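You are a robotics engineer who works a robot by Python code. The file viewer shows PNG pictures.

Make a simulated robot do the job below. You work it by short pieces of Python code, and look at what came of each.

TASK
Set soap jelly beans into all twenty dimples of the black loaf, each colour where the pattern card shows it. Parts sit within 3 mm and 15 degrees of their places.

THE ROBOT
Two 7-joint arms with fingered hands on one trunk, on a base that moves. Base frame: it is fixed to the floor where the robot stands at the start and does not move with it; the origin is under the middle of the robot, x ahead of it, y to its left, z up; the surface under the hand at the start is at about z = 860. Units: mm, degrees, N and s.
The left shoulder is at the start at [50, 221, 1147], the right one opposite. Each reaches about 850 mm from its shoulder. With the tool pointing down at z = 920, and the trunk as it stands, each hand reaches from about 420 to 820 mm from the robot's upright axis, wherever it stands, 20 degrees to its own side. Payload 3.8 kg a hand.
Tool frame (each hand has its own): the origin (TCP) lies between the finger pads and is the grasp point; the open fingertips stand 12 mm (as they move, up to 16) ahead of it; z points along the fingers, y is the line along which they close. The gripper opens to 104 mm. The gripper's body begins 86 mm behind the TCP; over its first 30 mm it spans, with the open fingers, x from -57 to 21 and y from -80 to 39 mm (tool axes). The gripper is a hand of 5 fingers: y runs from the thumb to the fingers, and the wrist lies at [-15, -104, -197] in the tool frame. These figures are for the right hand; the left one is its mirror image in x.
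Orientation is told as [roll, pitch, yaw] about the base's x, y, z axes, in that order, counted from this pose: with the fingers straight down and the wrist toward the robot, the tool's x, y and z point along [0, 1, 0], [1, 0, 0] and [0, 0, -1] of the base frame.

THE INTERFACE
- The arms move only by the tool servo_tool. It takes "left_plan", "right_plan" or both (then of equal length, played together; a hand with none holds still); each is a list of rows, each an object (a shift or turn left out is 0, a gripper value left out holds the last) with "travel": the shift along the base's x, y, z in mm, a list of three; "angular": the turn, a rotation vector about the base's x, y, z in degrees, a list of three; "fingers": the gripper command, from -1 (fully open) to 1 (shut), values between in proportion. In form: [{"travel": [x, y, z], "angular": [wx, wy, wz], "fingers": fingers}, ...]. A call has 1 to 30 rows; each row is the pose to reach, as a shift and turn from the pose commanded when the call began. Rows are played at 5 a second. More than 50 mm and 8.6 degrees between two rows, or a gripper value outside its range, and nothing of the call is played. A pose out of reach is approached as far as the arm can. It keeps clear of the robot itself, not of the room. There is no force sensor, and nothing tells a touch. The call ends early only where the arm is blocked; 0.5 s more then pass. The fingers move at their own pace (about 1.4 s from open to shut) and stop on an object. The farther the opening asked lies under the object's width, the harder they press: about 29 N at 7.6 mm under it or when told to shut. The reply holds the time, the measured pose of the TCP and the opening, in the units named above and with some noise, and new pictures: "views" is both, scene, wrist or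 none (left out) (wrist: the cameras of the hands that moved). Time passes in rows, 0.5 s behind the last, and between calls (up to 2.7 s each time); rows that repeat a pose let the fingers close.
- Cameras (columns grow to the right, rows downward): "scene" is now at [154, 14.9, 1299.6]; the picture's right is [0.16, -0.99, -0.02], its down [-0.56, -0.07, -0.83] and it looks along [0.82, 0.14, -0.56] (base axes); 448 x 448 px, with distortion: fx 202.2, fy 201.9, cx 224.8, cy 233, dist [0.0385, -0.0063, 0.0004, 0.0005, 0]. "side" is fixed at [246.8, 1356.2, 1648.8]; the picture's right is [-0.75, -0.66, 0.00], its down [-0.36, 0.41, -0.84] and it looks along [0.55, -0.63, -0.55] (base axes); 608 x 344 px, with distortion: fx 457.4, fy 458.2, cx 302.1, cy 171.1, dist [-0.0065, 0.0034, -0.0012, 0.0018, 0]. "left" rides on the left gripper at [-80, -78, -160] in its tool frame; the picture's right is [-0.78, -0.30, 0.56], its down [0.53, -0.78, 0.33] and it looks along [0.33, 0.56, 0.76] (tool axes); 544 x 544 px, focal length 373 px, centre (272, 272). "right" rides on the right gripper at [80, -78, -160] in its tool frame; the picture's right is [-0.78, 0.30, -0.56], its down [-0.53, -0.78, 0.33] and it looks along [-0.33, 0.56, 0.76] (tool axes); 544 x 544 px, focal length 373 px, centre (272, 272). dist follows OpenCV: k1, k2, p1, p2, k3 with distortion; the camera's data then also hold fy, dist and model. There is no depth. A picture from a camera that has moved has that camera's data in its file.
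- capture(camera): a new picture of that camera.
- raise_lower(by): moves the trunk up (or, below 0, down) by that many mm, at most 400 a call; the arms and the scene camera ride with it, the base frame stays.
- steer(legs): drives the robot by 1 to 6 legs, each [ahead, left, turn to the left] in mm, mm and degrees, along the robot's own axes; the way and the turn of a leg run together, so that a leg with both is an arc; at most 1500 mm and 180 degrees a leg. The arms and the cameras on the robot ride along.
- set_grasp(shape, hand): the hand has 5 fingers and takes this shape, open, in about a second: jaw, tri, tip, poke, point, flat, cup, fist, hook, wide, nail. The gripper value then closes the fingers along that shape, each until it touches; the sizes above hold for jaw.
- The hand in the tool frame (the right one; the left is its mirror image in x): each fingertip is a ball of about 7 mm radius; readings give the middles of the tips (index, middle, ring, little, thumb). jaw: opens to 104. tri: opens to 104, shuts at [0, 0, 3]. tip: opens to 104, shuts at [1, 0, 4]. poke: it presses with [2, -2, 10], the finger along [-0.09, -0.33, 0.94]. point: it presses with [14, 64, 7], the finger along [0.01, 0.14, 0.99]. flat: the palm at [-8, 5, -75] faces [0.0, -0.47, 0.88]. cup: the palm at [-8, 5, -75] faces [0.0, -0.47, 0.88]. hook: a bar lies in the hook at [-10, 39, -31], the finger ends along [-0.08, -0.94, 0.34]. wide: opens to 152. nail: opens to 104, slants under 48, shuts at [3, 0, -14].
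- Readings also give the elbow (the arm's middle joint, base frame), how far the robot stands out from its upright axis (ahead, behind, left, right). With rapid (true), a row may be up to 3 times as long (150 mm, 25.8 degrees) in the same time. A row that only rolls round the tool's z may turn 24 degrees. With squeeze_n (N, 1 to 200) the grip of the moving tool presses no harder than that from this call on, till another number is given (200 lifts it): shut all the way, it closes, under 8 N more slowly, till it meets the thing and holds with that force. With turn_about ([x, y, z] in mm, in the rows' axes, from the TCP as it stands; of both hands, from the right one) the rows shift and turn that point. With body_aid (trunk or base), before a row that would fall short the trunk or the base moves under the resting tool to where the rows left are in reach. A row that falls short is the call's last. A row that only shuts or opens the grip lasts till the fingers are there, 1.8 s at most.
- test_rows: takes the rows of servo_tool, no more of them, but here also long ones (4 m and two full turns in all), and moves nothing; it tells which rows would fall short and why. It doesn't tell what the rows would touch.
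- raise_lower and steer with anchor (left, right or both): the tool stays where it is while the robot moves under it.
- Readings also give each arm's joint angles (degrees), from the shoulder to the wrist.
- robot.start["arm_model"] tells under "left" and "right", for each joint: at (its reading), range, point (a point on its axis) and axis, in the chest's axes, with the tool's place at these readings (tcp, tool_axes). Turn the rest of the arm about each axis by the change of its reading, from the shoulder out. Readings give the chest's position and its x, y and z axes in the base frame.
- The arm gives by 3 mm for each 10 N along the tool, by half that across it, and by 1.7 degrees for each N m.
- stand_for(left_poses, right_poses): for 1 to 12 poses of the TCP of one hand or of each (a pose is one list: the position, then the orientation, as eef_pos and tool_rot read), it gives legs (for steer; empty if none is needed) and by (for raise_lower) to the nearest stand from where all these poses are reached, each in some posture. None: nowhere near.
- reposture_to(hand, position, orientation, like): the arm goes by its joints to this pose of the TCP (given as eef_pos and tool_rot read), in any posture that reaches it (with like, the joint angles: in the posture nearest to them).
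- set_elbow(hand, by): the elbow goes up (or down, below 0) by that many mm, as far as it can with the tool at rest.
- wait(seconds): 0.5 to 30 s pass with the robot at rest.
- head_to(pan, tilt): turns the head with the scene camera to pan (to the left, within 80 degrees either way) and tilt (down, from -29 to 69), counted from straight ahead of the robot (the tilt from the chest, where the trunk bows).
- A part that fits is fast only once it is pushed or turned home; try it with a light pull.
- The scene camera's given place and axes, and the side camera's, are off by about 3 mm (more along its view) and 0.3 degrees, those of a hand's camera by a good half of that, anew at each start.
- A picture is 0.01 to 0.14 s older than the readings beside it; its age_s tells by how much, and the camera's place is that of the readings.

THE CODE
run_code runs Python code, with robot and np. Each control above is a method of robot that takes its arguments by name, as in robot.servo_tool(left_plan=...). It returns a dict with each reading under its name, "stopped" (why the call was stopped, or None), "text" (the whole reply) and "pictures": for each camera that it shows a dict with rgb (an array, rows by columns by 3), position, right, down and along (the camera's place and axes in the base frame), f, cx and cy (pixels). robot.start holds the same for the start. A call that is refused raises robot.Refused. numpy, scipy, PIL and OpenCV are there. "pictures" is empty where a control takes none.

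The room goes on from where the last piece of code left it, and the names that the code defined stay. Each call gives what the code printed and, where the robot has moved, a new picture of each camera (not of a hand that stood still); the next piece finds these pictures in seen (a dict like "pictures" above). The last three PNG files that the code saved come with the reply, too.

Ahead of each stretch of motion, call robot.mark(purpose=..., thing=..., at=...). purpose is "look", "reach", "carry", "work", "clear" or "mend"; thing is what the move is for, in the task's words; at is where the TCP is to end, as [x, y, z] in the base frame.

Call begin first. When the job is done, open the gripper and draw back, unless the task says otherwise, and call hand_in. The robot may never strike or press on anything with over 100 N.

Request:
begin()

```text
The code runs in /workdir/runs/start0.
time: 0.0
left_eef_pos: [496.5, 333.4, 1119.1]
left_tool_rot: [0.0, 0.0, -0.1]
left_grip_width: 103.7
left_shape: jaw
left_fingertips: [[-6.3, 58.4, 3.5], [11.3, 58.8, 4.5], [27.4, 59.3, 0.6], [43.3, 56.1, -18.8], [-0.5, -58.5, 2.3]]
left_joint angles: [60.0, 50.8, -7.8, 111.0, 56.5, -111.2, 22.6]
left_elbow: [216.9, 443.5, 1053.3]
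right_eef_pos: [570.1, -46.2, 1141.6]
right_tool_rot: [-0.1, 0.0, 0.0]
right_grip_width: 103.7
right_shape: jaw
right_fingertips: [[6.1, 58.2, 2.4], [-10.7, 58.5, 4.9], [-28.4, 58.8, -0.2], [-42.7, 56.8, -19.0], [-0.1, -59.0, 2.0]]
right_joint angles: [104.7, 24.7, -66.2, 88.9, -117.9, 98.4, -123.7]
right_elbow: [325.1, -314.4, 1192.1]
trunk travel left (down, up): [-225.0, 231.0]
robot x, y, heading: [0.7, -0.8, -0.1]
stands out: [646.0, 316.0, 523.0, 394.0]
chest position: [10.5, 0.6, 1152.4]
chest axes: [[0.99, 0.0, -0.1411], [0.0, 1.0, -0.0001], [0.1411, 0.0001, 0.99]]
head pan, tilt: [9.3, 26.0]
at 0 s; pictures: scene, right, left, side
```

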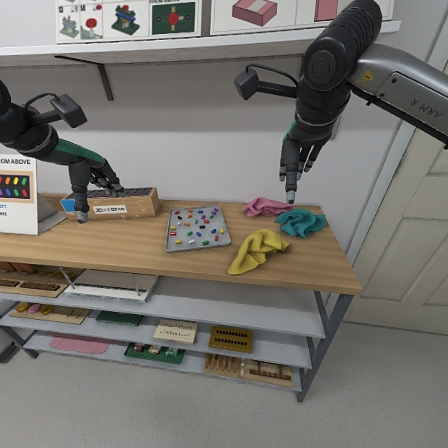

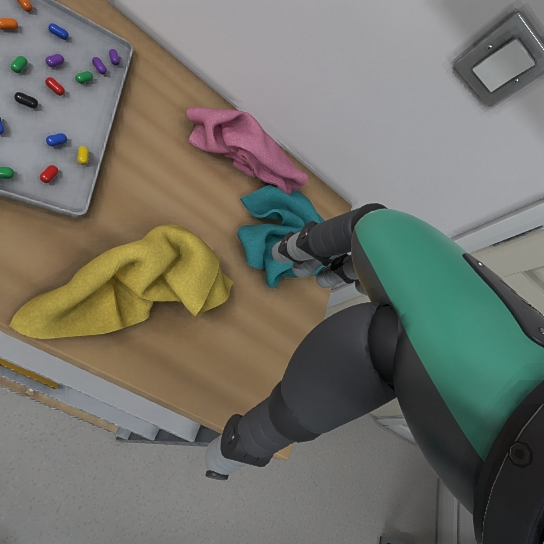

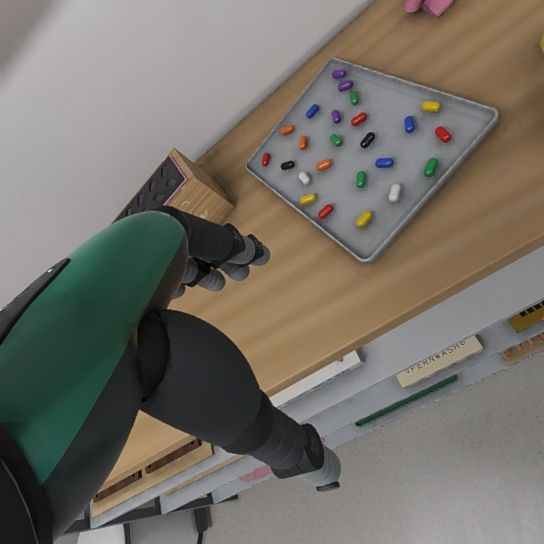

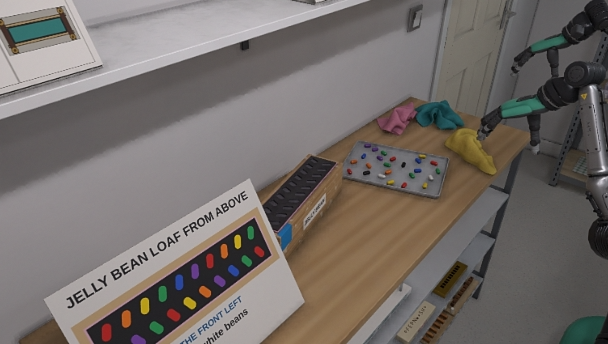

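```python
import numpy as np, cv2, json
from PIL import Image
S=robot.start
print(S.keys())
for k,v in S['pictures'].items():
    print(k,{a:(b if a!='rgb' else b.shape) for a,b in v.items()})
print(json.dumps(S['arm_model'],default=str))
def crop(p,box,scale,name):
    im=Image.fromarray(p['rgb'] if isinstance(p,dict) else p).crop(box)
    im=im.resize((int(im.width*scale),int(im.height*scale)),Image.BICUBIC); im.save(name); return im
crop(S['pictures']['side'],(30,130,460,344),3,'a.png')
crop(S['pictures']['scene'],(0,140,250,270),5,'b.png')
crop(S['pictures']['left'],(100,40,520,280),3,'c.png')
print(S['text'])
```

```text
dict_keys(['stopped', 'text', 'time', 'left_eef_pos', 'left_tool_rot', 'left_grip_width', 'left_shape', 'left_fingertips', 'left_joint angles', 'left_elbow', 'right_eef_pos', 'right_tool_rot', 'right_grip_width', 'right_shape', 'right_fingertips', 'right_joint angles', 'right_elbow', 'trunk travel left (down, up)', 'robot x, y, heading', 'stands out', 'chest position', 'chest axes', 'head pan, tilt', 'pictures', 'arm_model'])
scene {'position': array([ 154. ,   14.9, 1299.6]), 'right': array([ 0.1593, -0.987 , -0.0226]), 'down': array([-0.555 , -0.0706, -0.8289]), 'along': array([ 0.8164,  0.1446, -0.559 ]), 'f': 202.2, 'cx': 224.8, 'cy': 233.0, 'fy': 201.9, 'dist': array([ 0.0385, -0.0063,  0.0004,  0.0005,  0.    ]), 'model': 'radial', 'age_s': 0.048, 'rgb': (448, 448, 3)}
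right {'position': array([ 492.1,   34. , 1303.7]), 'right': array([ 0.2972, -0.7748,  0.5579]), 'down': array([-0.7772, -0.5358, -0.33  ]), 'along': array([ 0.5547, -0.3355, -0.7615]), 'f': 373.2, 'cx': 272.0, 'cy': 272.0, 'age_s': 0.025, 'rgb': (544, 544, 3)}
left {'position': array([ 417.7,  254.1, 1278.1]), 'right': array([-0.2958, -0.7758, -0.5574]), 'down': array([-0.7767,  0.535 , -0.3324]), 'along': array([ 0.556 ,  0.3346, -0.7609]), 'f': 373.2, 'cx': 272.0, 'cy': 272.0, 'age_s': 0.038, 'rgb': (544, 544, 3)}
side {'position': array([ 246.8, 1356.2, 1648.8]), 'right': array([-0.7548, -0.656 ,  0.    ]), 'down': array([-0.3602,  0.4145, -0.8357]), 'along': array([ 0.5482, -0.6308, -0.5491]), 'f': 457.4, 'cx': 302.1, 'cy': 171.1, 'fy': 458.2, 'dist': array([-0.0065,  0.0034, -0.0012,  0.0018,  0.    ]), 'model': 'radial', 'age_s': 0.097, 'rgb': (344, 608, 3)}
{"left": {"at": [59.99, 50.82, -7.75, 111.0, 56.47, -111.24, 22.56], "range": [[-66.0, 170.0], [-23.0, 147.0], [-147.0, 147.0], [2.0, 144.0], [-164.0, 164.0], [-115.0, 115.0], [-172.0, 172.0]], "point": [[39.6, 152.0, 0.2], [39.6, 221.0, 0.2], [87.6, 288.9, -27.4], [216.7, 444.9, -68.1], [274.9, 427.9, 22.5], [353.2, 348.2, 215.5], [392.1, 348.2, 176.7]], "axis": [[0.0, -1.0, -0.0001], [0.5, -0.0001, 0.8661], [-0.5471, -0.7752, 0.3158], [0.5978, -0.6259, -0.5009], [-0.351, 0.3574, -0.8655], [-0.2706, -0.9236, -0.2716], [-0.7083, -0.0001, 0.7059]], "slides": [false, false, false, false, false, false, false], "tcp": [484.4, 333.2, 35.0], "tool_axes": [[-0.0002, 1.0, -0.0001], [0.99, 0.0002, 0.1409], [0.1409, -0.0001, -0.99]]}, "right": {"at": [104.74, 24.65, -66.23, 88.86, -117.86, 98.38, -123.67], "range": [[-66.0, 170.0], [-23.0, 147.0], [-147.0, 147.0], [2.0, 144.0], [-164.0, 164.0], [-115.0, 115.0], [-172.0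, 172.0]], "point": [[39.6, -152.2, 0.2], [39.6, -221.2, 0.2], [116.6, -257.7, 20.5], [304.2, -318.4, 82.2], [359.8, -244.8, 140.4], [423.1, -61.2, 250.0], [462.1, -61.2, 211.2]], "axis": [[0.0, -1.0, -0.0001], [0.2547, 0.0001, -0.967], [0.8789, -0.4171, 0.2314], [-0.3957, -0.3664, 0.8421], [0.2839, 0.8232, 0.4916], [-0.5873, 0.5546, -0.5895], [0.7085, 0.0001, -0.7057]], "slides": [false, false, false, false, false, false, false], "tcp": [554.3, -46.2, 69.5], "tool_axes": [[0.0, 1.0, 0.0001], [0.99, 0.0, 0.1411], [0.1411, 0.0001, -0.99]]}}
time: 0.0
left_eef_pos: [496.5, 333.4, 1119.1]
left_tool_rot: [0.0, 0.0, -0.1]
left_grip_width: 103.7
left_shape: jaw
left_fingertips: [[-6.3, 58.4, 3.5], [11.3, 58.8, 4.5], [27.4, 59.3, 0.6], [43.3, 56.1, -18.8], [-0.5, -58.5, 2.3]]
left_joint angles: [60.0, 50.8, -7.8, 111.0, 56.5, -111.2, 22.6]
left_elbow: [216.9, 443.5, 1053.3]
right_eef_pos: [570.1, -46.2, 1141.6]
right_tool_rot: [-0.1, 0.0, 0.0]
right_grip_width: 103.7
right_shape: jaw
right_fingertips: [[6.1, 58.2, 2.4], [-10.7, 58.5, 4.9], [-28.4, 58.8, -0.2], [-42.7, 56.8, -19.0], [-0.1, -59.0, 2.0]]
right_joint angles: [104.7, 24.7, -66.2, 88.9, -117.9, 98.4, -123.7]
right_elbow: [325.1, -314.4, 1192.1]
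trunk travel left (down, up): [-225.0, 231.0]
robot x, y, heading: [0.7, -0.8, -0.1]
stands out: [646.0, 316.0, 523.0, 394.0]
chest position: [10.5, 0.6, 1152.4]
chest axes: [[0.99, 0.0, -0.1411], [0.0, 1.0, -0.0001], [0.1411, 0.0001, 0.99]]
head pan, tilt: [9.3, 26.0]
at 0 s; pictures: a.png, b.png, c.png
```

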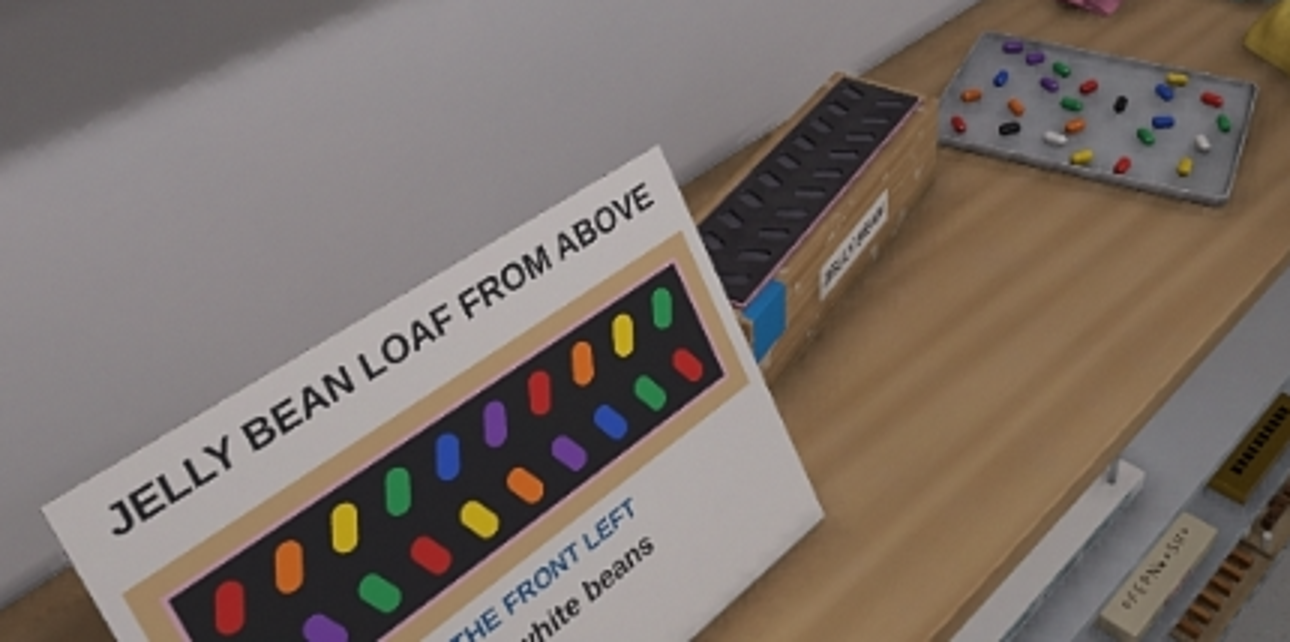

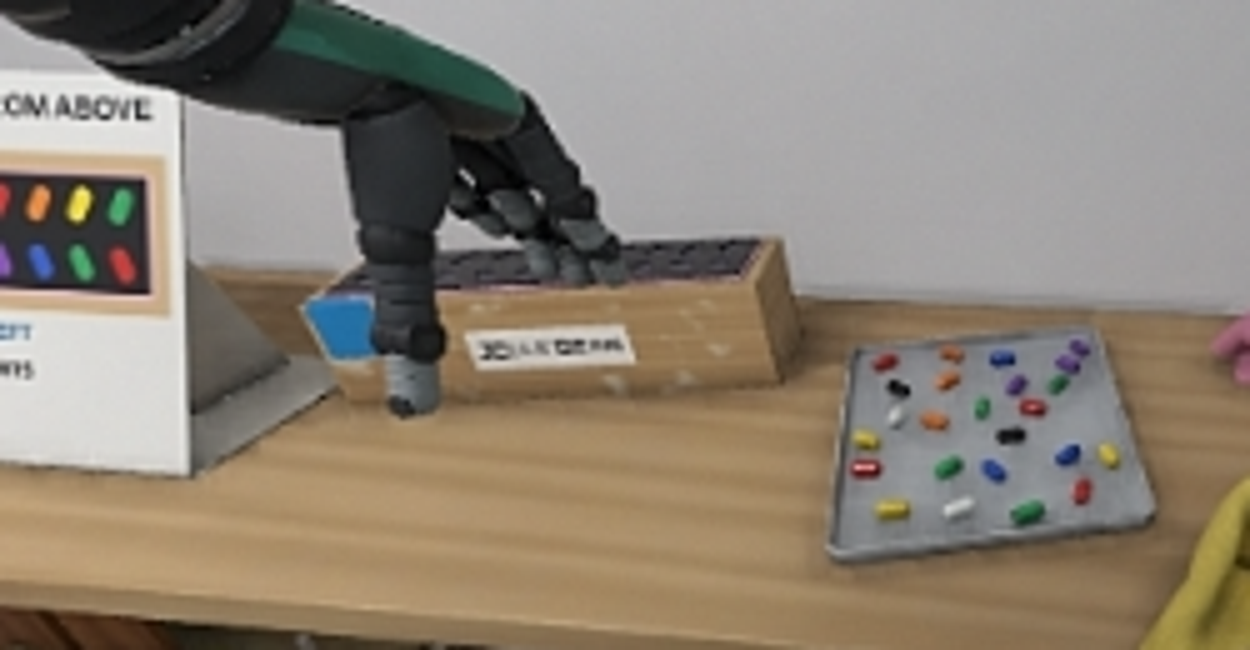

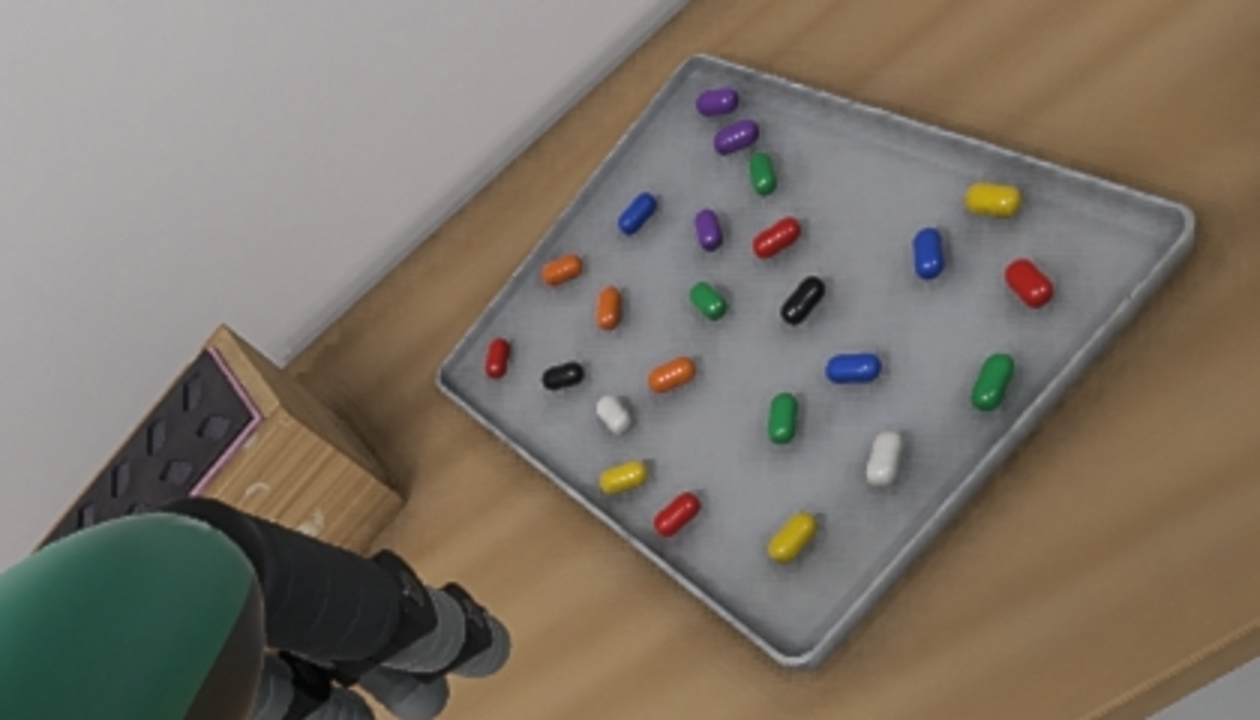

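```python
robot.mark(purpose="look",thing="pattern card",at=[496.5,333.4,1119.1])
r=robot.head_to(pan=38,tilt=26)
print(r['text'])
P1=r['pictures']['scene']
crop(P1,(100,130,330,270),5,'a.png')
```

```text
time: 1.3
left_eef_pos: [496.4, 333.4, 1119.2]
left_tool_rot: [0.0, 0.0, -0.1]
left_grip_width: 103.7
left_shape: jaw
left_fingertips: [[-6.3, 58.4, 3.5], [11.3, 58.8, 4.5], [27.4, 59.3, 0.6], [43.3, 56.1, -18.8], [-0.5, -58.5, 2.3]]
left_joint angles: [60.0, 50.8, -7.8, 111.0, 56.5, -111.2, 22.6]
left_elbow: [216.9, 443.5, 1053.3]
right_eef_pos: [570.1, -46.2, 1141.7]
right_tool_rot: [-0.1, 0.0, 0.0]
right_grip_width: 103.7
right_shape: jaw
right_fingertips: [[6.1, 58.2, 2.4], [-10.7, 58.5, 4.9], [-28.4, 58.8, -0.2], [-42.7, 56.8, -19.0], [-0.1, -59.0, 2.0]]
right_joint angles: [104.7, 24.7, -66.2, 88.9, -117.9, 98.4, -123.7]
right_elbow: [325.1, -314.4, 1192.1]
trunk travel left (down, up): [-225.0, 231.0]
robot x, y, heading: [0.7, -0.8, -0.1]
stands out: [646.0, 316.0, 523.0, 394.0]
chest position: [10.4, 0.6, 1152.4]
chest axes: [[0.99, 0.0, -0.1411], [0.0, 1.0, -0.0001], [0.1411, 0.0001, 0.99]]
head pan, tilt: [37.9, 26.0]
at 1 s; pictures: scene, side, a.png
```

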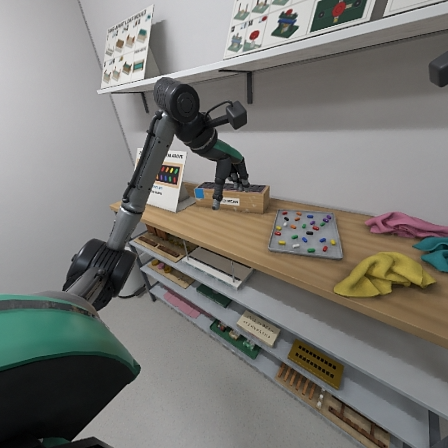

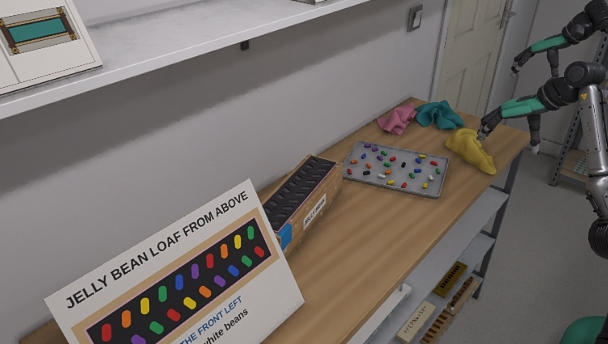

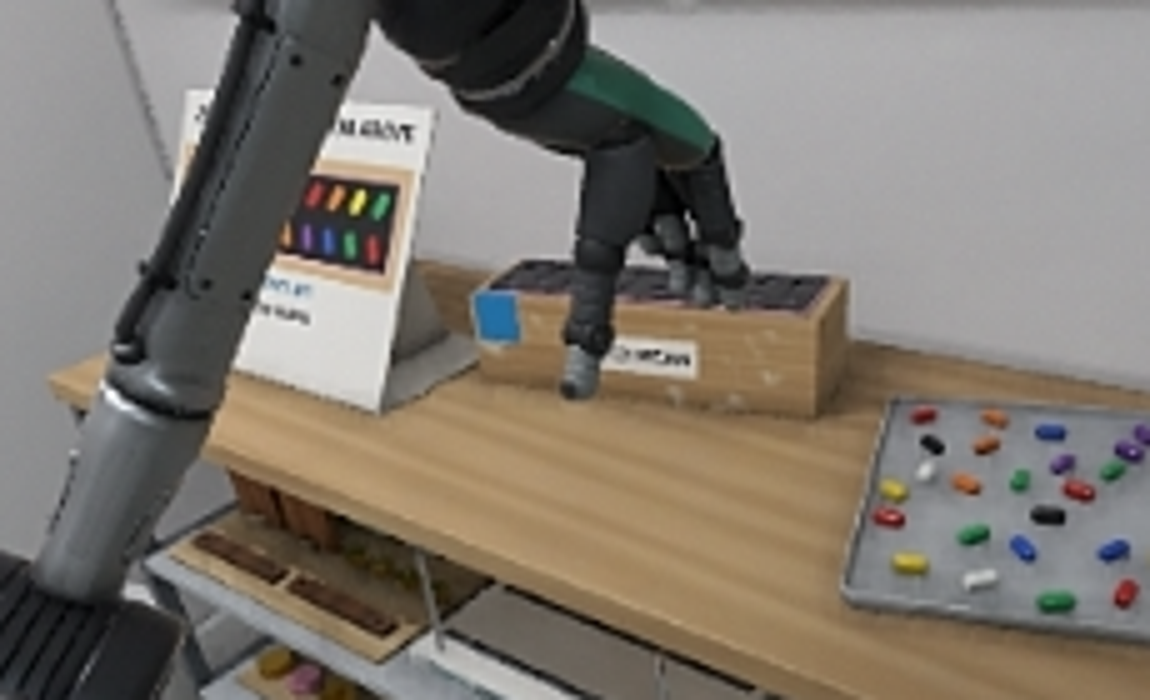

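```python
from scipy.spatial.transform import Rotation as Rot
from scipy.optimize import least_squares
def camR(p): 
    M=np.array([p['right'],p['down'],p['along']],float)
    u,s,vt=np.linalg.svd(M); return u@vt
def Kd(p):
    K=np.array([[p['f'],0,p['cx']],[0,p.get('fy',p['f']),p['cy']],[0,0,1.]])
    d=np.array(p.get('dist',np.zeros(5)),float); return K,d
def proj(p,X):
    X=np.atleast_2d(np.array(X,float)); Xc=(X-p['position'])@camR(p).T
    K,d=Kd(p); x=Xc[:,0]/Xc[:,2]; y=Xc[:,1]/Xc[:,2]; r2=x*x+y*y
    rad=1+d[0]*r2+d[1]*r2**2+d[4]*r2**3
    xd=x*rad+2*d[2]*x*y+d[3]*(r2+2*x*x); yd=y*rad+d[2]*(r2+2*y*y)+2*d[3]*x*y
    return np.stack([K[0,0]*xd+K[0,2],K[1,1]*yd+K[1,2]],1)
def ray(p,uv):
    K,d=Kd(p); uv=np.array(uv,float).reshape(-1,1,2)
    n=cv2.undistortPoints(uv,K,d).reshape(-1,2)
    v=np.c_[n,np.ones(len(n))]@camR(p); return v/np.linalg.norm(v,axis=1,keepdims=True)
def onz(p,uv,z):
    v=ray(p,uv); t=(z-p['position'][2])/v[:,2]; return p['position']+v*t[:,None]
def tri(obs):
    A=np.zeros((3,3));b=np.zeros(3)
    for p,uv in obs:
        v=ray(p,uv)[0]; M=np.eye(3)-np.outer(v,v); A+=M; b+=M@p['position']
    X=np.linalg.solve(A,b)
    return X,[np.round(proj(p,X)[0]-uv,1) for p,uv in obs]
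def ortho(p,z,x0,x1,y0,y1,s=4):
    # top view: up = +x, left = +y
    xs=x1-(np.arange(int((x1-x0)*s))+.5)/s; ys=y1-(np.arange(int((y1-y0)*s))+.5)/s
    X,Y=np.meshgrid(xs,ys,indexing='ij')
    uv=proj(p,np.c_[X.ravel(),Y.ravel(),np.full(X.size,z)]).reshape(*X.shape,2).astype(np.float32)
    return cv2.remap(p['rgb'],uv[...,0],uv[...,1],cv2.INTER_CUBIC)
np.set_printoptions(suppress=True,precision=1,linewidth=160)
P=S['pictures']
L0=P['left'];R0=P['right'];SD=P['side'];P0=P['scene']
def Lc(u,v): return np.array([100+u/3-.5,40+v/3-.5])
def Sc(u,v): return np.array([u/5-.5,140+v/5-.5])
def Dc(u,v): return np.array([30+u/3-.5,130+v/3-.5])
for nm,l,rr,s,d in [('yel',(993,200),(83.5,154.5),(1109,456),(1177,79)),('red',(1028,283),(49,174),(1083,491),(1213,99)),('blue',(637,213),(58,31),(1002,358),(1000,78)),('purple',(717,102),(114,57),(1079,349),(1013,47)),('black',(803,300),(26,100),(1011,435),(1121,104))]:
    print(nm,tri([(L0,Lc(*l)),(R0,np.array(rr)-.5)]),tri([(L0,Lc(*l)),(R0,np.array(rr)-.5),(P0,Sc(*s)),(SD,Dc(*d))]))
print('loaf pink FR',tri([(L0,Lc(260,417)),(P0,Sc(744,274)),(SD,Dc(921,98))]))
print('loaf pink BR',tri([(L0,Lc(210,347)),(P0,Sc(762,238)),(SD,Dc(840,75))]))
print('box FR bottom',tri([(L0,Lc(404,498)),(P0,Sc(782,384))]))
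print('tray corner',tri([(L0,Lc(800,665)),(P0,Sc(830,553)),(SD,Dc(1226,200))]))
print('tape top left',tri([(P0,Sc(303,300)),(SD,Dc(742,315))]))
```

```text
yel (array([797.3, 140.3, 862.2]), [array([-0.1, -0. ]), array([-0. ,  0.1])]) (array([789.1, 140.4, 872.4]), [array([ 1.4, -1.9]), array([-2.5, -0.7]), array([0.1, 0.4]), array([-0.5, -0.3])])
red (array([747.7, 152.6, 861.8]), [array([0.4, 0.3]), array([ 0.1, -0.5])]) (array([740.5, 152. , 872.3]), [array([ 2.4, -2. ]), array([-2.4, -1.1]), array([-0.1,  0.5]), array([-0.6, -0.3])])
blue (array([943. , 266.1, 863.7]), [array([0.6, 0.5]), array([ 0.1, -1. ])]) (array([934.4, 264.1, 872.2]), [array([ 1., -1.]), array([-1.6, -2.4]), array([0.1, 0.5]), array([-0.2, -0.2])])
purple (array([973. , 200.2, 862.5]), [array([0.6, 0.5]), array([ 0.2, -0.9])]) (array([962.1, 199. , 872. ]), [array([ 1.5, -1.1]), array([-1.5, -1.9]), array([0. , 0.3]), array([-0.3, -0.1])])
black (array([816.8, 225.7, 862.8]), [array([0.5, 0.3]), array([ 0.1, -0.7])]) (array([809. , 223.8, 872.2]), [array([ 1.7, -1.4]), array([-2.2, -1.6]), array([-0.1,  0.5]), array([-0.4, -0.3])])
loaf pink FR (array([889.4, 469.7, 962.9]), [array([ 0.6, -1.6]), array([-0.6,  0.4]), array([-0.1, -0.2])])
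loaf pink BR (array([970.3, 490.9, 963.7]), [array([-0. , -1.3]), array([-0.3,  0.1]), array([0.1, 0.4])])
box FR bottom (array([893.6, 461.1, 856.1]), [array([ 0.1, -1.1]), array([-0.4,  0.3])])
tray corner (array([645.7, 308.3, 873.9]), [array([ 1.4, -0.5]), array([-0.7,  0.5]), array([-0.6, -0.7])])
tape top left (array([804.6, 801.3, 961.3]), [array([ 0.1, -0.1]), array([0.1, 0.2])])
at 1 s; pictures: none, as the robot has not moved
```

```python
def grid(img,x0,x1,y0,y1,s,step=100):
    img=img.copy()
    for x in np.arange(np.ceil(x0/step)*step,x1,step):
        r_=int((x1-x)*s); cv2.line(img,(0,r_),(img.shape[1],r_),(0,255,255),1); cv2.putText(img,str(int(x)),(2,r_-2),0,.4,(255,255,0),1)
    for y in np.arange(np.ceil(y0/step)*step,y1,step):
        c=int((y1-y)*s); cv2.line(img,(c,0),(c,img.shape[0]),(0,255,255),1); cv2.putText(img,str(int(y)),(c+2,12),0,.4,(255,255,0),1)
    return img
b=(300,1200,-400,1400)
Image.fromarray(grid(ortho(P1,860,*b,s=.7),*b,.7)).save('a.png')
Image.fromarray(grid(ortho(SD,860,*b,s=.7),*b,.7)).save('b.png')
b=(750,1050,420,880)
Image.fromarray(grid(ortho(SD,962,*b,s=2.5),*b,2.5,50)).save('c.png')
```

```text
at 1 s; pictures: a.png, b.png, c.png
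```

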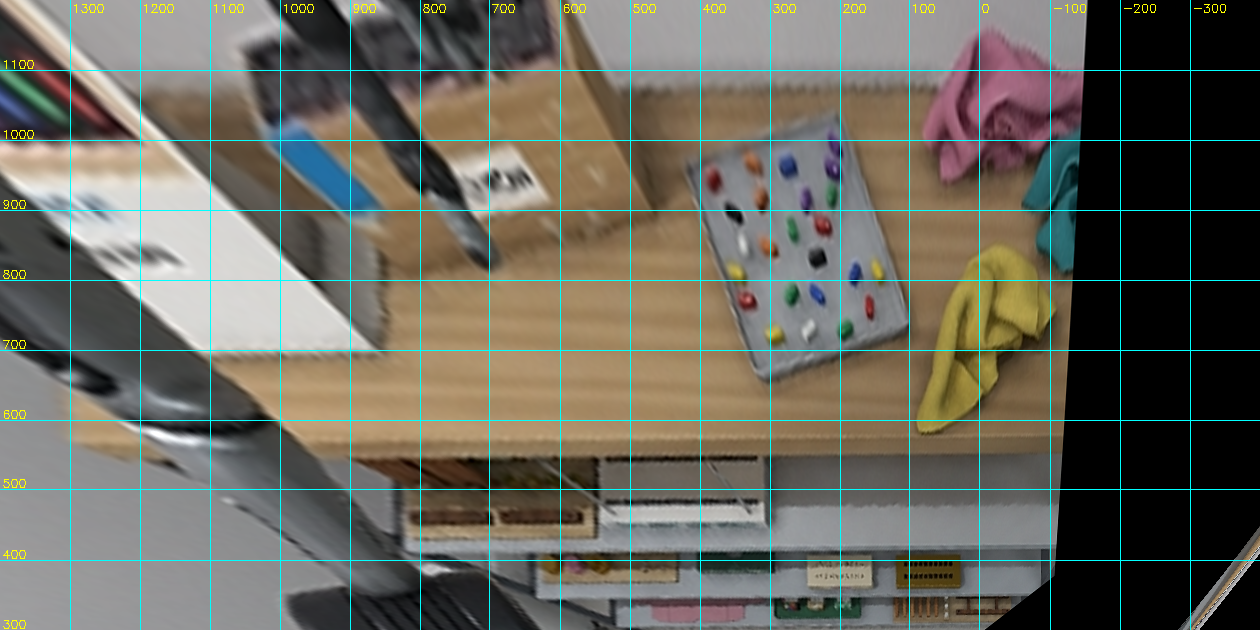

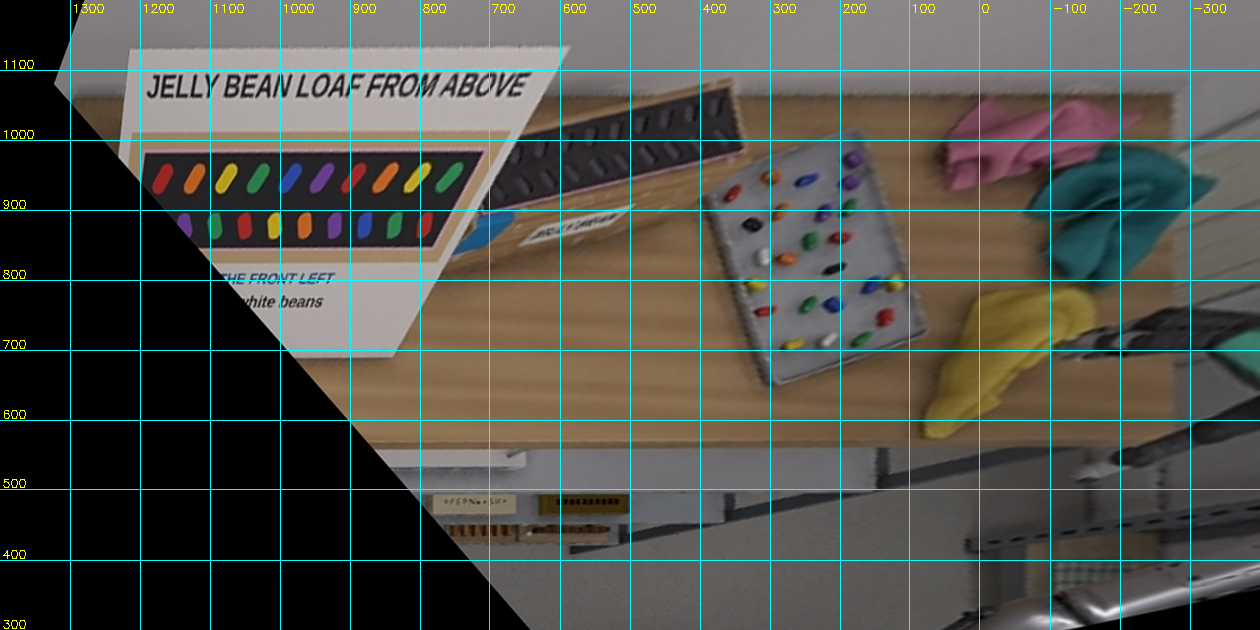

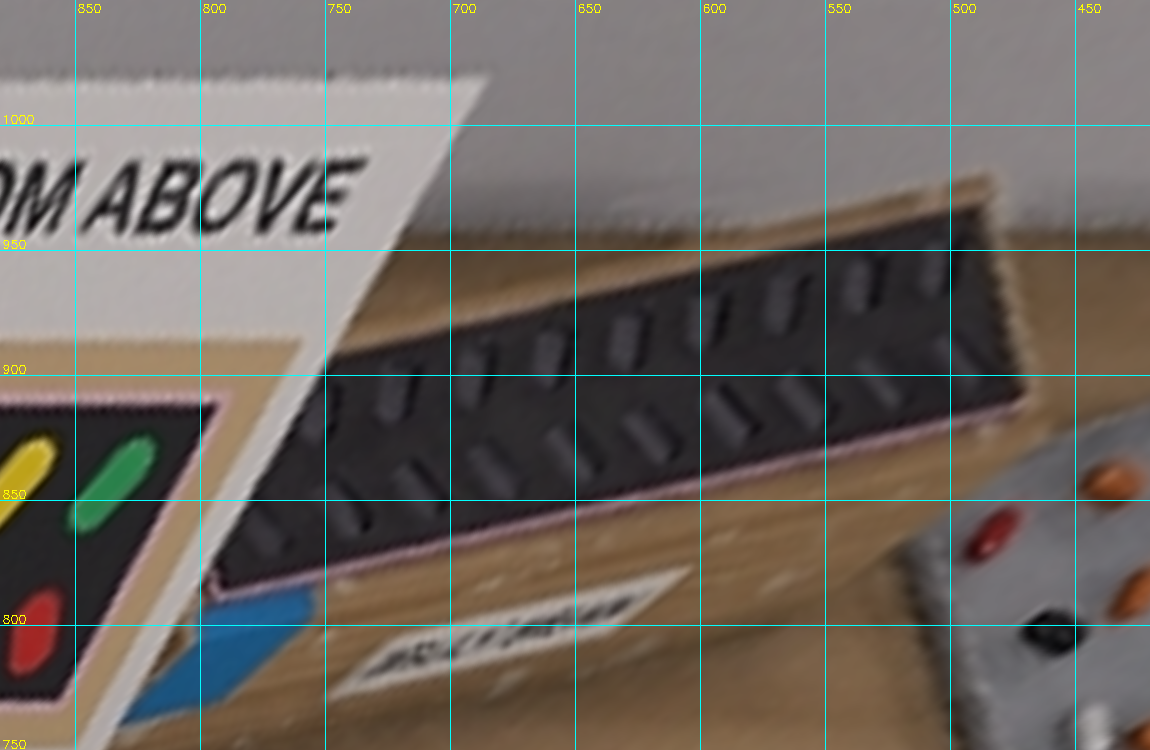

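```python
crop(P0,(0,0,448,150),3,'a.png')
crop(SD,(0,0,608,344),2,'b.png')
b=(620,1020,70,430)
Image.fromarray(grid(ortho(L0,866,*b,s=2.8),*b,2.8,50)).save('c.png')
print('card TR',tri([(P0,Sc(182,85)),(SD,Dc(658,146))]), tri([(P1,np.array([100+436/5,130+110/5])),(SD,Dc(658,146))]))
print('card BR',tri([(P0,Sc(190,476)),(SD,Dc(824,517))]))
print('bracket',tri([(P0,np.array([110,100])),(SD,np.array([245,49]))]))
```

```text
card TR (array([ 836.5,  843.3, 1120.2]), [array([ 0.1, -0.6]), array([0.3, 1.1])]) (array([ 835.9,  844.3, 1123.6]), [array([ 0., -0.]), array([0. , 0.1])])
card BR (array([687.8, 842.5, 863.6]), [array([-0.1,  0.1]), array([-0.1, -0.2])])
bracket (array([1059.8,  630.6, 1289.2]), [array([ 0. , -0.1]), array([0. , 0.1])])
at 1 s; pictures: a.png, b.png, c.png
```

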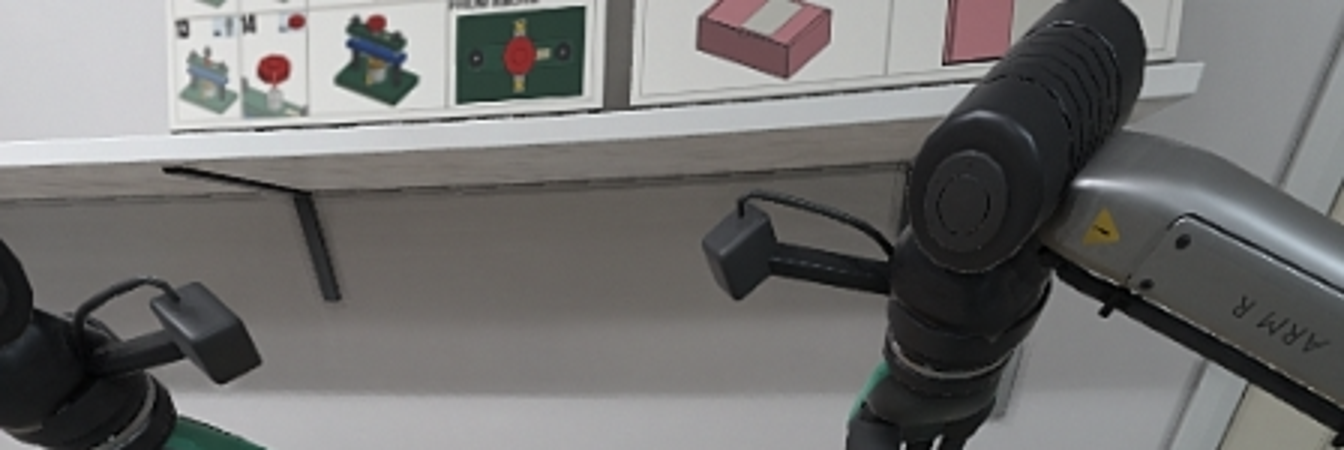

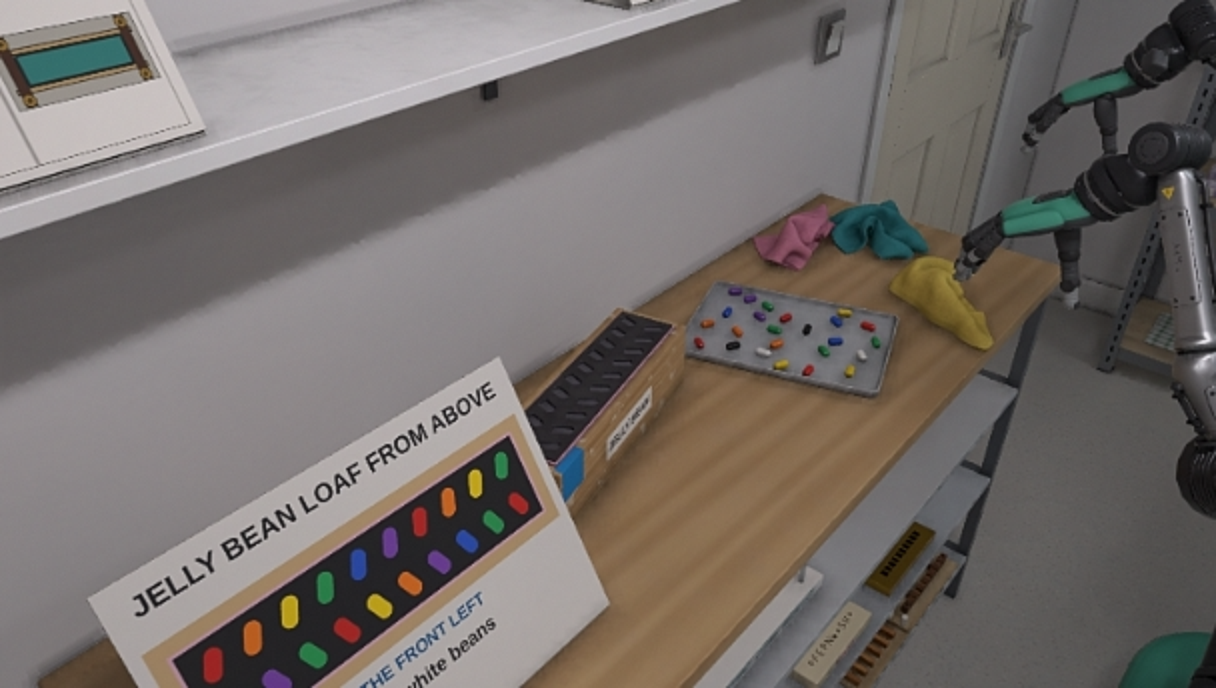

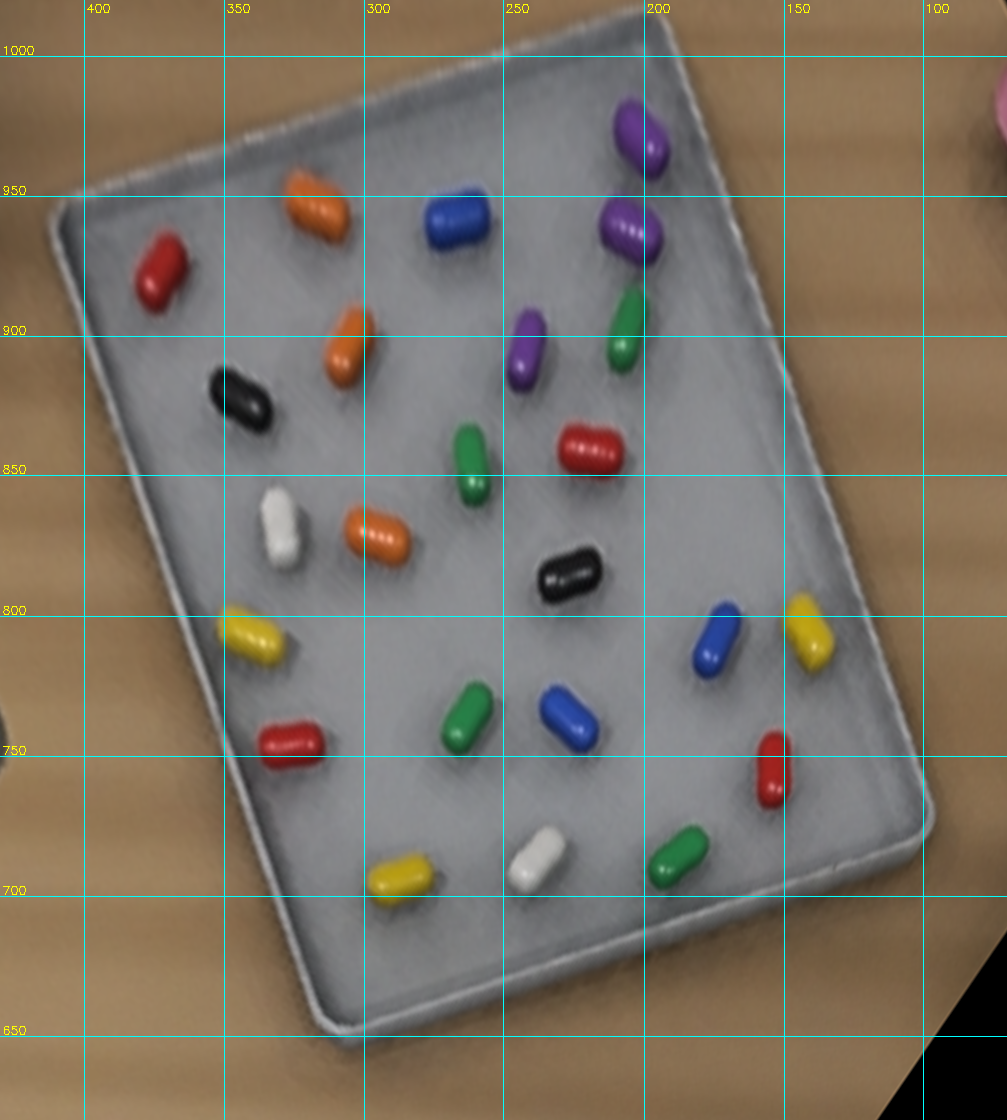

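```python
def shelfline(o1,o2):
    # line parallel to y seen in two cameras: solve x,z
    A=[];b=[]
    for p,uv in (o1,o2):
        v=ray(p,uv)[0]; n=np.array([v[2],-v[0]]); A.append(n); b.append(n@p['position'][[0,2]])
    return np.linalg.solve(np.array(A),np.array(b))
print('shelf front lower edge',shelfline((P0,[57,52.5]),(SD,[245,40])))
AM=S['arm_model']
def fk(h,q,full=False):
    m=AM[h]; T=np.eye(4); pts=[];axs=[]
    for i in range(7):
        a=np.array(m['axis'][i]);a=a/np.linalg.norm(a); p=np.array(m['point'][i])
        pts.append(T[:3,:3]@p+T[:3,3]); axs.append(T[:3,:3]@a)
        R=Rot.from_rotvec(a*np.radians(q[i]-m['at'][i])).as_matrix()
        Ti=np.eye(4);Ti[:3,:3]=R;Ti[:3,3]=p-R@p; T=T@Ti
    pos=T[:3,:3]@np.array(m['tcp'])+T[:3,3]; R=T[:3,:3]@np.array(m['tool_axes']).T
    return (pos,R,np.array(pts),np.array(axs)) if full else (pos,R)
R00=np.array([[0,1,0],[1,0,0],[0,0,-1.]]).T
def toolR(rpy): return Rot.from_euler('xyz',rpy,degrees=True).as_matrix()@R00
def rpyof(R): return Rot.from_matrix(R@R00.T).as_euler('xyz',degrees=True)
def ik(h,cp,cR,pos,R,q0,it=60,center=0.02):
    lo,hi=np.array(AM[h]['range']).T; q=np.array(q0,float)
    pc=cR.T@(np.array(pos)-cp); Rc=cR.T@R
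    for k in range(it):
        p,Rr,pts,axs=fk(h,q,True)
        e=np.r_[(pc-p)/200,Rot.from_matrix(Rc@Rr.T).as_rotvec()]
        J=np.vstack([np.cross(axs,p-pts).T/200,axs.T])
        u=(q-(lo+hi)/2)/((hi-lo)/2)
        W=np.diag(1/(1+20*u**10))
        Jp=W@J.T@np.linalg.inv(J@W@J.T+1e-3*np.eye(6))
        dq=Jp@e+(np.eye(7)-Jp@J)@(-center*5*u**5)*(k<it-10)
        n=np.abs(dq).max(); 
        if n>.3: dq*=.3/n
        q=np.clip(q+np.degrees(dq),lo,hi)
    p,Rr=fk(h,q)
    return q,np.linalg.norm(pc-p),np.degrees(Rot.from_matrix(Rc@Rr.T).magnitude()),np.min(np.minimum(q-lo,hi-q))
cR0=np.array(S['chest axes']).T; cp0=np.array(S['chest position'])
for h in ('left','right'):
    p,R=fk(h,S[h+'_joint angles']); print(cp0+cR0@p,rpyof(cR0@R))
for base in [(230,350,0),(230,500,0)]:
  for h in ('right','left'):
    print(base,h)
    cp=cp0+np.array([base[0],base[1],0])
    for tgt in [(970,200,866),(750,150,866),(710,290,866),(920,370,866),(940,505,967),(835,775,967)]:
        out=[]
        for sgn in (1,-1):
            q=S[h+'_joint angles']; o=[]
            for yaw in range(0,sgn*181,sgn*20):
                q,ep,er,mg=ik(h,cp,cR0,tgt,toolR([0,0,yaw]),q,40); o.append('%d:%s'%(yaw,'%d'%mg if ep<2 and er<1 else 'x'))
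            out=o if sgn==1 else o[:0:-1]+out
        print(tgt,' '.join(out))
```

```text
shelf front lower edge [ 842.3 1401.2]
[ 495.1  333.4 1118.5] [-0.  0. -0.]
[ 569.1  -46.  1142.9] [-0. -0. -0.]
(230, 350, 0) right
(970, 200, 866) -180:x -160:x -140:x -120:x -100:x -80:x -60:x -40:20 -20:35 0:29 20:x 40:x 60:x 80:x 100:x 120:x 140:x 160:x 180:x
(750, 150, 866) -180:10 -160:10 -140:11 -120:13 -100:16 -80:18 -60:22 -40:29 -20:27 0:26 20:29 40:x 60:x 80:x 100:x 120:x 140:x 160:x 180:x
(710, 290, 866) -180:16 -160:12 -140:12 -120:13 -100:16 -80:19 -60:21 -40:25 -20:28 0:24 20:24 40:27 60:x 80:x 100:x 120:x 140:x 160:x 180:x
(920, 370, 866) -180:x -160:x -140:x -120:x -100:x -80:x -60:x -40:x -20:17 0:26 20:25 40:x 60:x 80:x 100:x 120:x 140:x 160:x 180:x
(940, 505, 967) -180:x -160:x -140:x -120:x -100:x -80:x -60:x -40:x -20:x 0:x 20:x 40:x 60:x 80:x 100:x 120:x 140:x 160:x 180:x
(835, 775, 967) -180:x -160:x -140:x -120:x -100:x -80:x -60:x -40:x -20:x 0:x 20:x 40:x 60:x 80:x 100:x 120:x 140:x 160:x 180:x
(230, 350, 0) left
(970, 200, 866) -180:x -160:x -140:x -120:x -100:x -80:x -60:x -40:x -20:x 0:x 20:x 40:x 60:x 80:x 100:x 120:x 140:x 160:x 180:x
(750, 150, 866) -180:x -160:x -140:x -120:x -100:11 -80:19 -60:22 -40:21 -20:17 0:10 20:1 40:x 60:x 80:x 100:x 120:x 140:x 160:x 180:x
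(710, 290, 866) -180:7 -160:17 -140:26 -120:35 -100:44 -80:49 -60:42 -40:38 -20:36 0:22 20:25 40:22 60:14 80:8 100:3 120:x 140:x 160:x 180:x
(920, 370, 866) -180:x -160:x -140:x -120:x -100:x -80:x -60:24 -40:30 -20:30 0:24 20:22 40:13 60:x 80:x 100:x 120:x 140:x 160:x 180:x
(940, 505, 967) -180:x -160:x -140:x -120:x -100:x -80:x -60:14 -40:39 -20:37 0:32 20:27 40:22 60:21 80:x 100:x 120:x 140:x 160:x 180:x
(835, 775, 967) -180:x -160:x -140:x -120:x -100:x -80:x -60:26 -40:33 -20:34 0:29 20:31 40:27 60:23 80:20 100:15 120:10 140:x 160:x 180:x
(230, 500, 0) right
(970, 200, 866) -180:x -160:x -140:x -120:x -100:x -80:x -60:x -40:34 -20:39 0:7 20:x 40:x 60:x 80:x 100:x 120:x 140:x 160:x 180:x
(750, 150, 866) -180:7 -160:8 -140:11 -120:13 -100:16 -80:20 -60:27 -40:29 -20:30 0:32 20:0 40:x 60:x 80:x 100:x 120:x 140:x 160:x 180:x
(710, 290, 866) -180:14 -160:12 -140:13 -120:14 -100:15 -80:17 -60:20 -40:22 -20:18 0:18 20:21 40:0 60:x 80:x 100:x 120:x 140:x 160:x 180:x
(920, 370, 866) -180:x -160:x -140:x -120:x -100:x -80:x -60:25 -40:36 -20:42 0:44 20:14 40:x 60:x 80:x 100:x 120:x 140:x 160:x 180:x
(940, 505, 967) -180:x -160:x -140:x -120:x -100:x -80:x -60:x -40:x -20:17 0:26 20:15 40:x 60:x 80:x 100:x 120:x 140:x 160:x 180:x
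(835, 775, 967) -180:x -160:x -140:x -120:x -100:x -80:x -60:x -40:x -20:x 0:x 20:x 40:x 60:x 80:x 100:x 120:x 140:x 160:x 180:x
(230, 500, 0) left
(970, 200, 866) -180:x -160:x -140:x -120:x -100:x -80:x -60:x -40:x -20:x 0:x 20:x 40:x 60:x 80:x 100:x 120:x 140:x 160:x 180:x
(750, 150, 866) -180:x -160:x -140:x -120:x -100:x -80:x -60:x -40:x -20:x 0:x 20:x 40:x 60:x 80:x 100:x 120:x 140:x 160:x 180:x
(710, 290, 866) -180:x -160:x -140:x -120:5 -100:16 -80:22 -60:24 -40:22 -20:17 0:10 20:1 40:x 60:x 80:x 100:x 120:x 140:x 160:x 180:x
(920, 370, 866) -180:x -160:x -140:x -120:x -100:x -80:x -60:x -40:x -20:x 0:x 20:x 40:x 60:x 80:x 100:x 120:x 140:x 160:x 180:x
(940, 505, 967) -180:x -160:x -140:x -120:x -100:x -80:x -60:x -40:26 -20:26 0:22 20:18 40:x 60:x 80:x 100:x 120:x 140:x 160:x 180:x
(835, 775, 967) -180:x -160:x -140:x -120:x -100:17 -80:27 -60:34 -40:39 -20:37 0:28 20:27 40:25 60:22 80:17 100:12 120:6 140:x 160:x 180:x
at 1 s; pictures: none, as the robot has not moved
```

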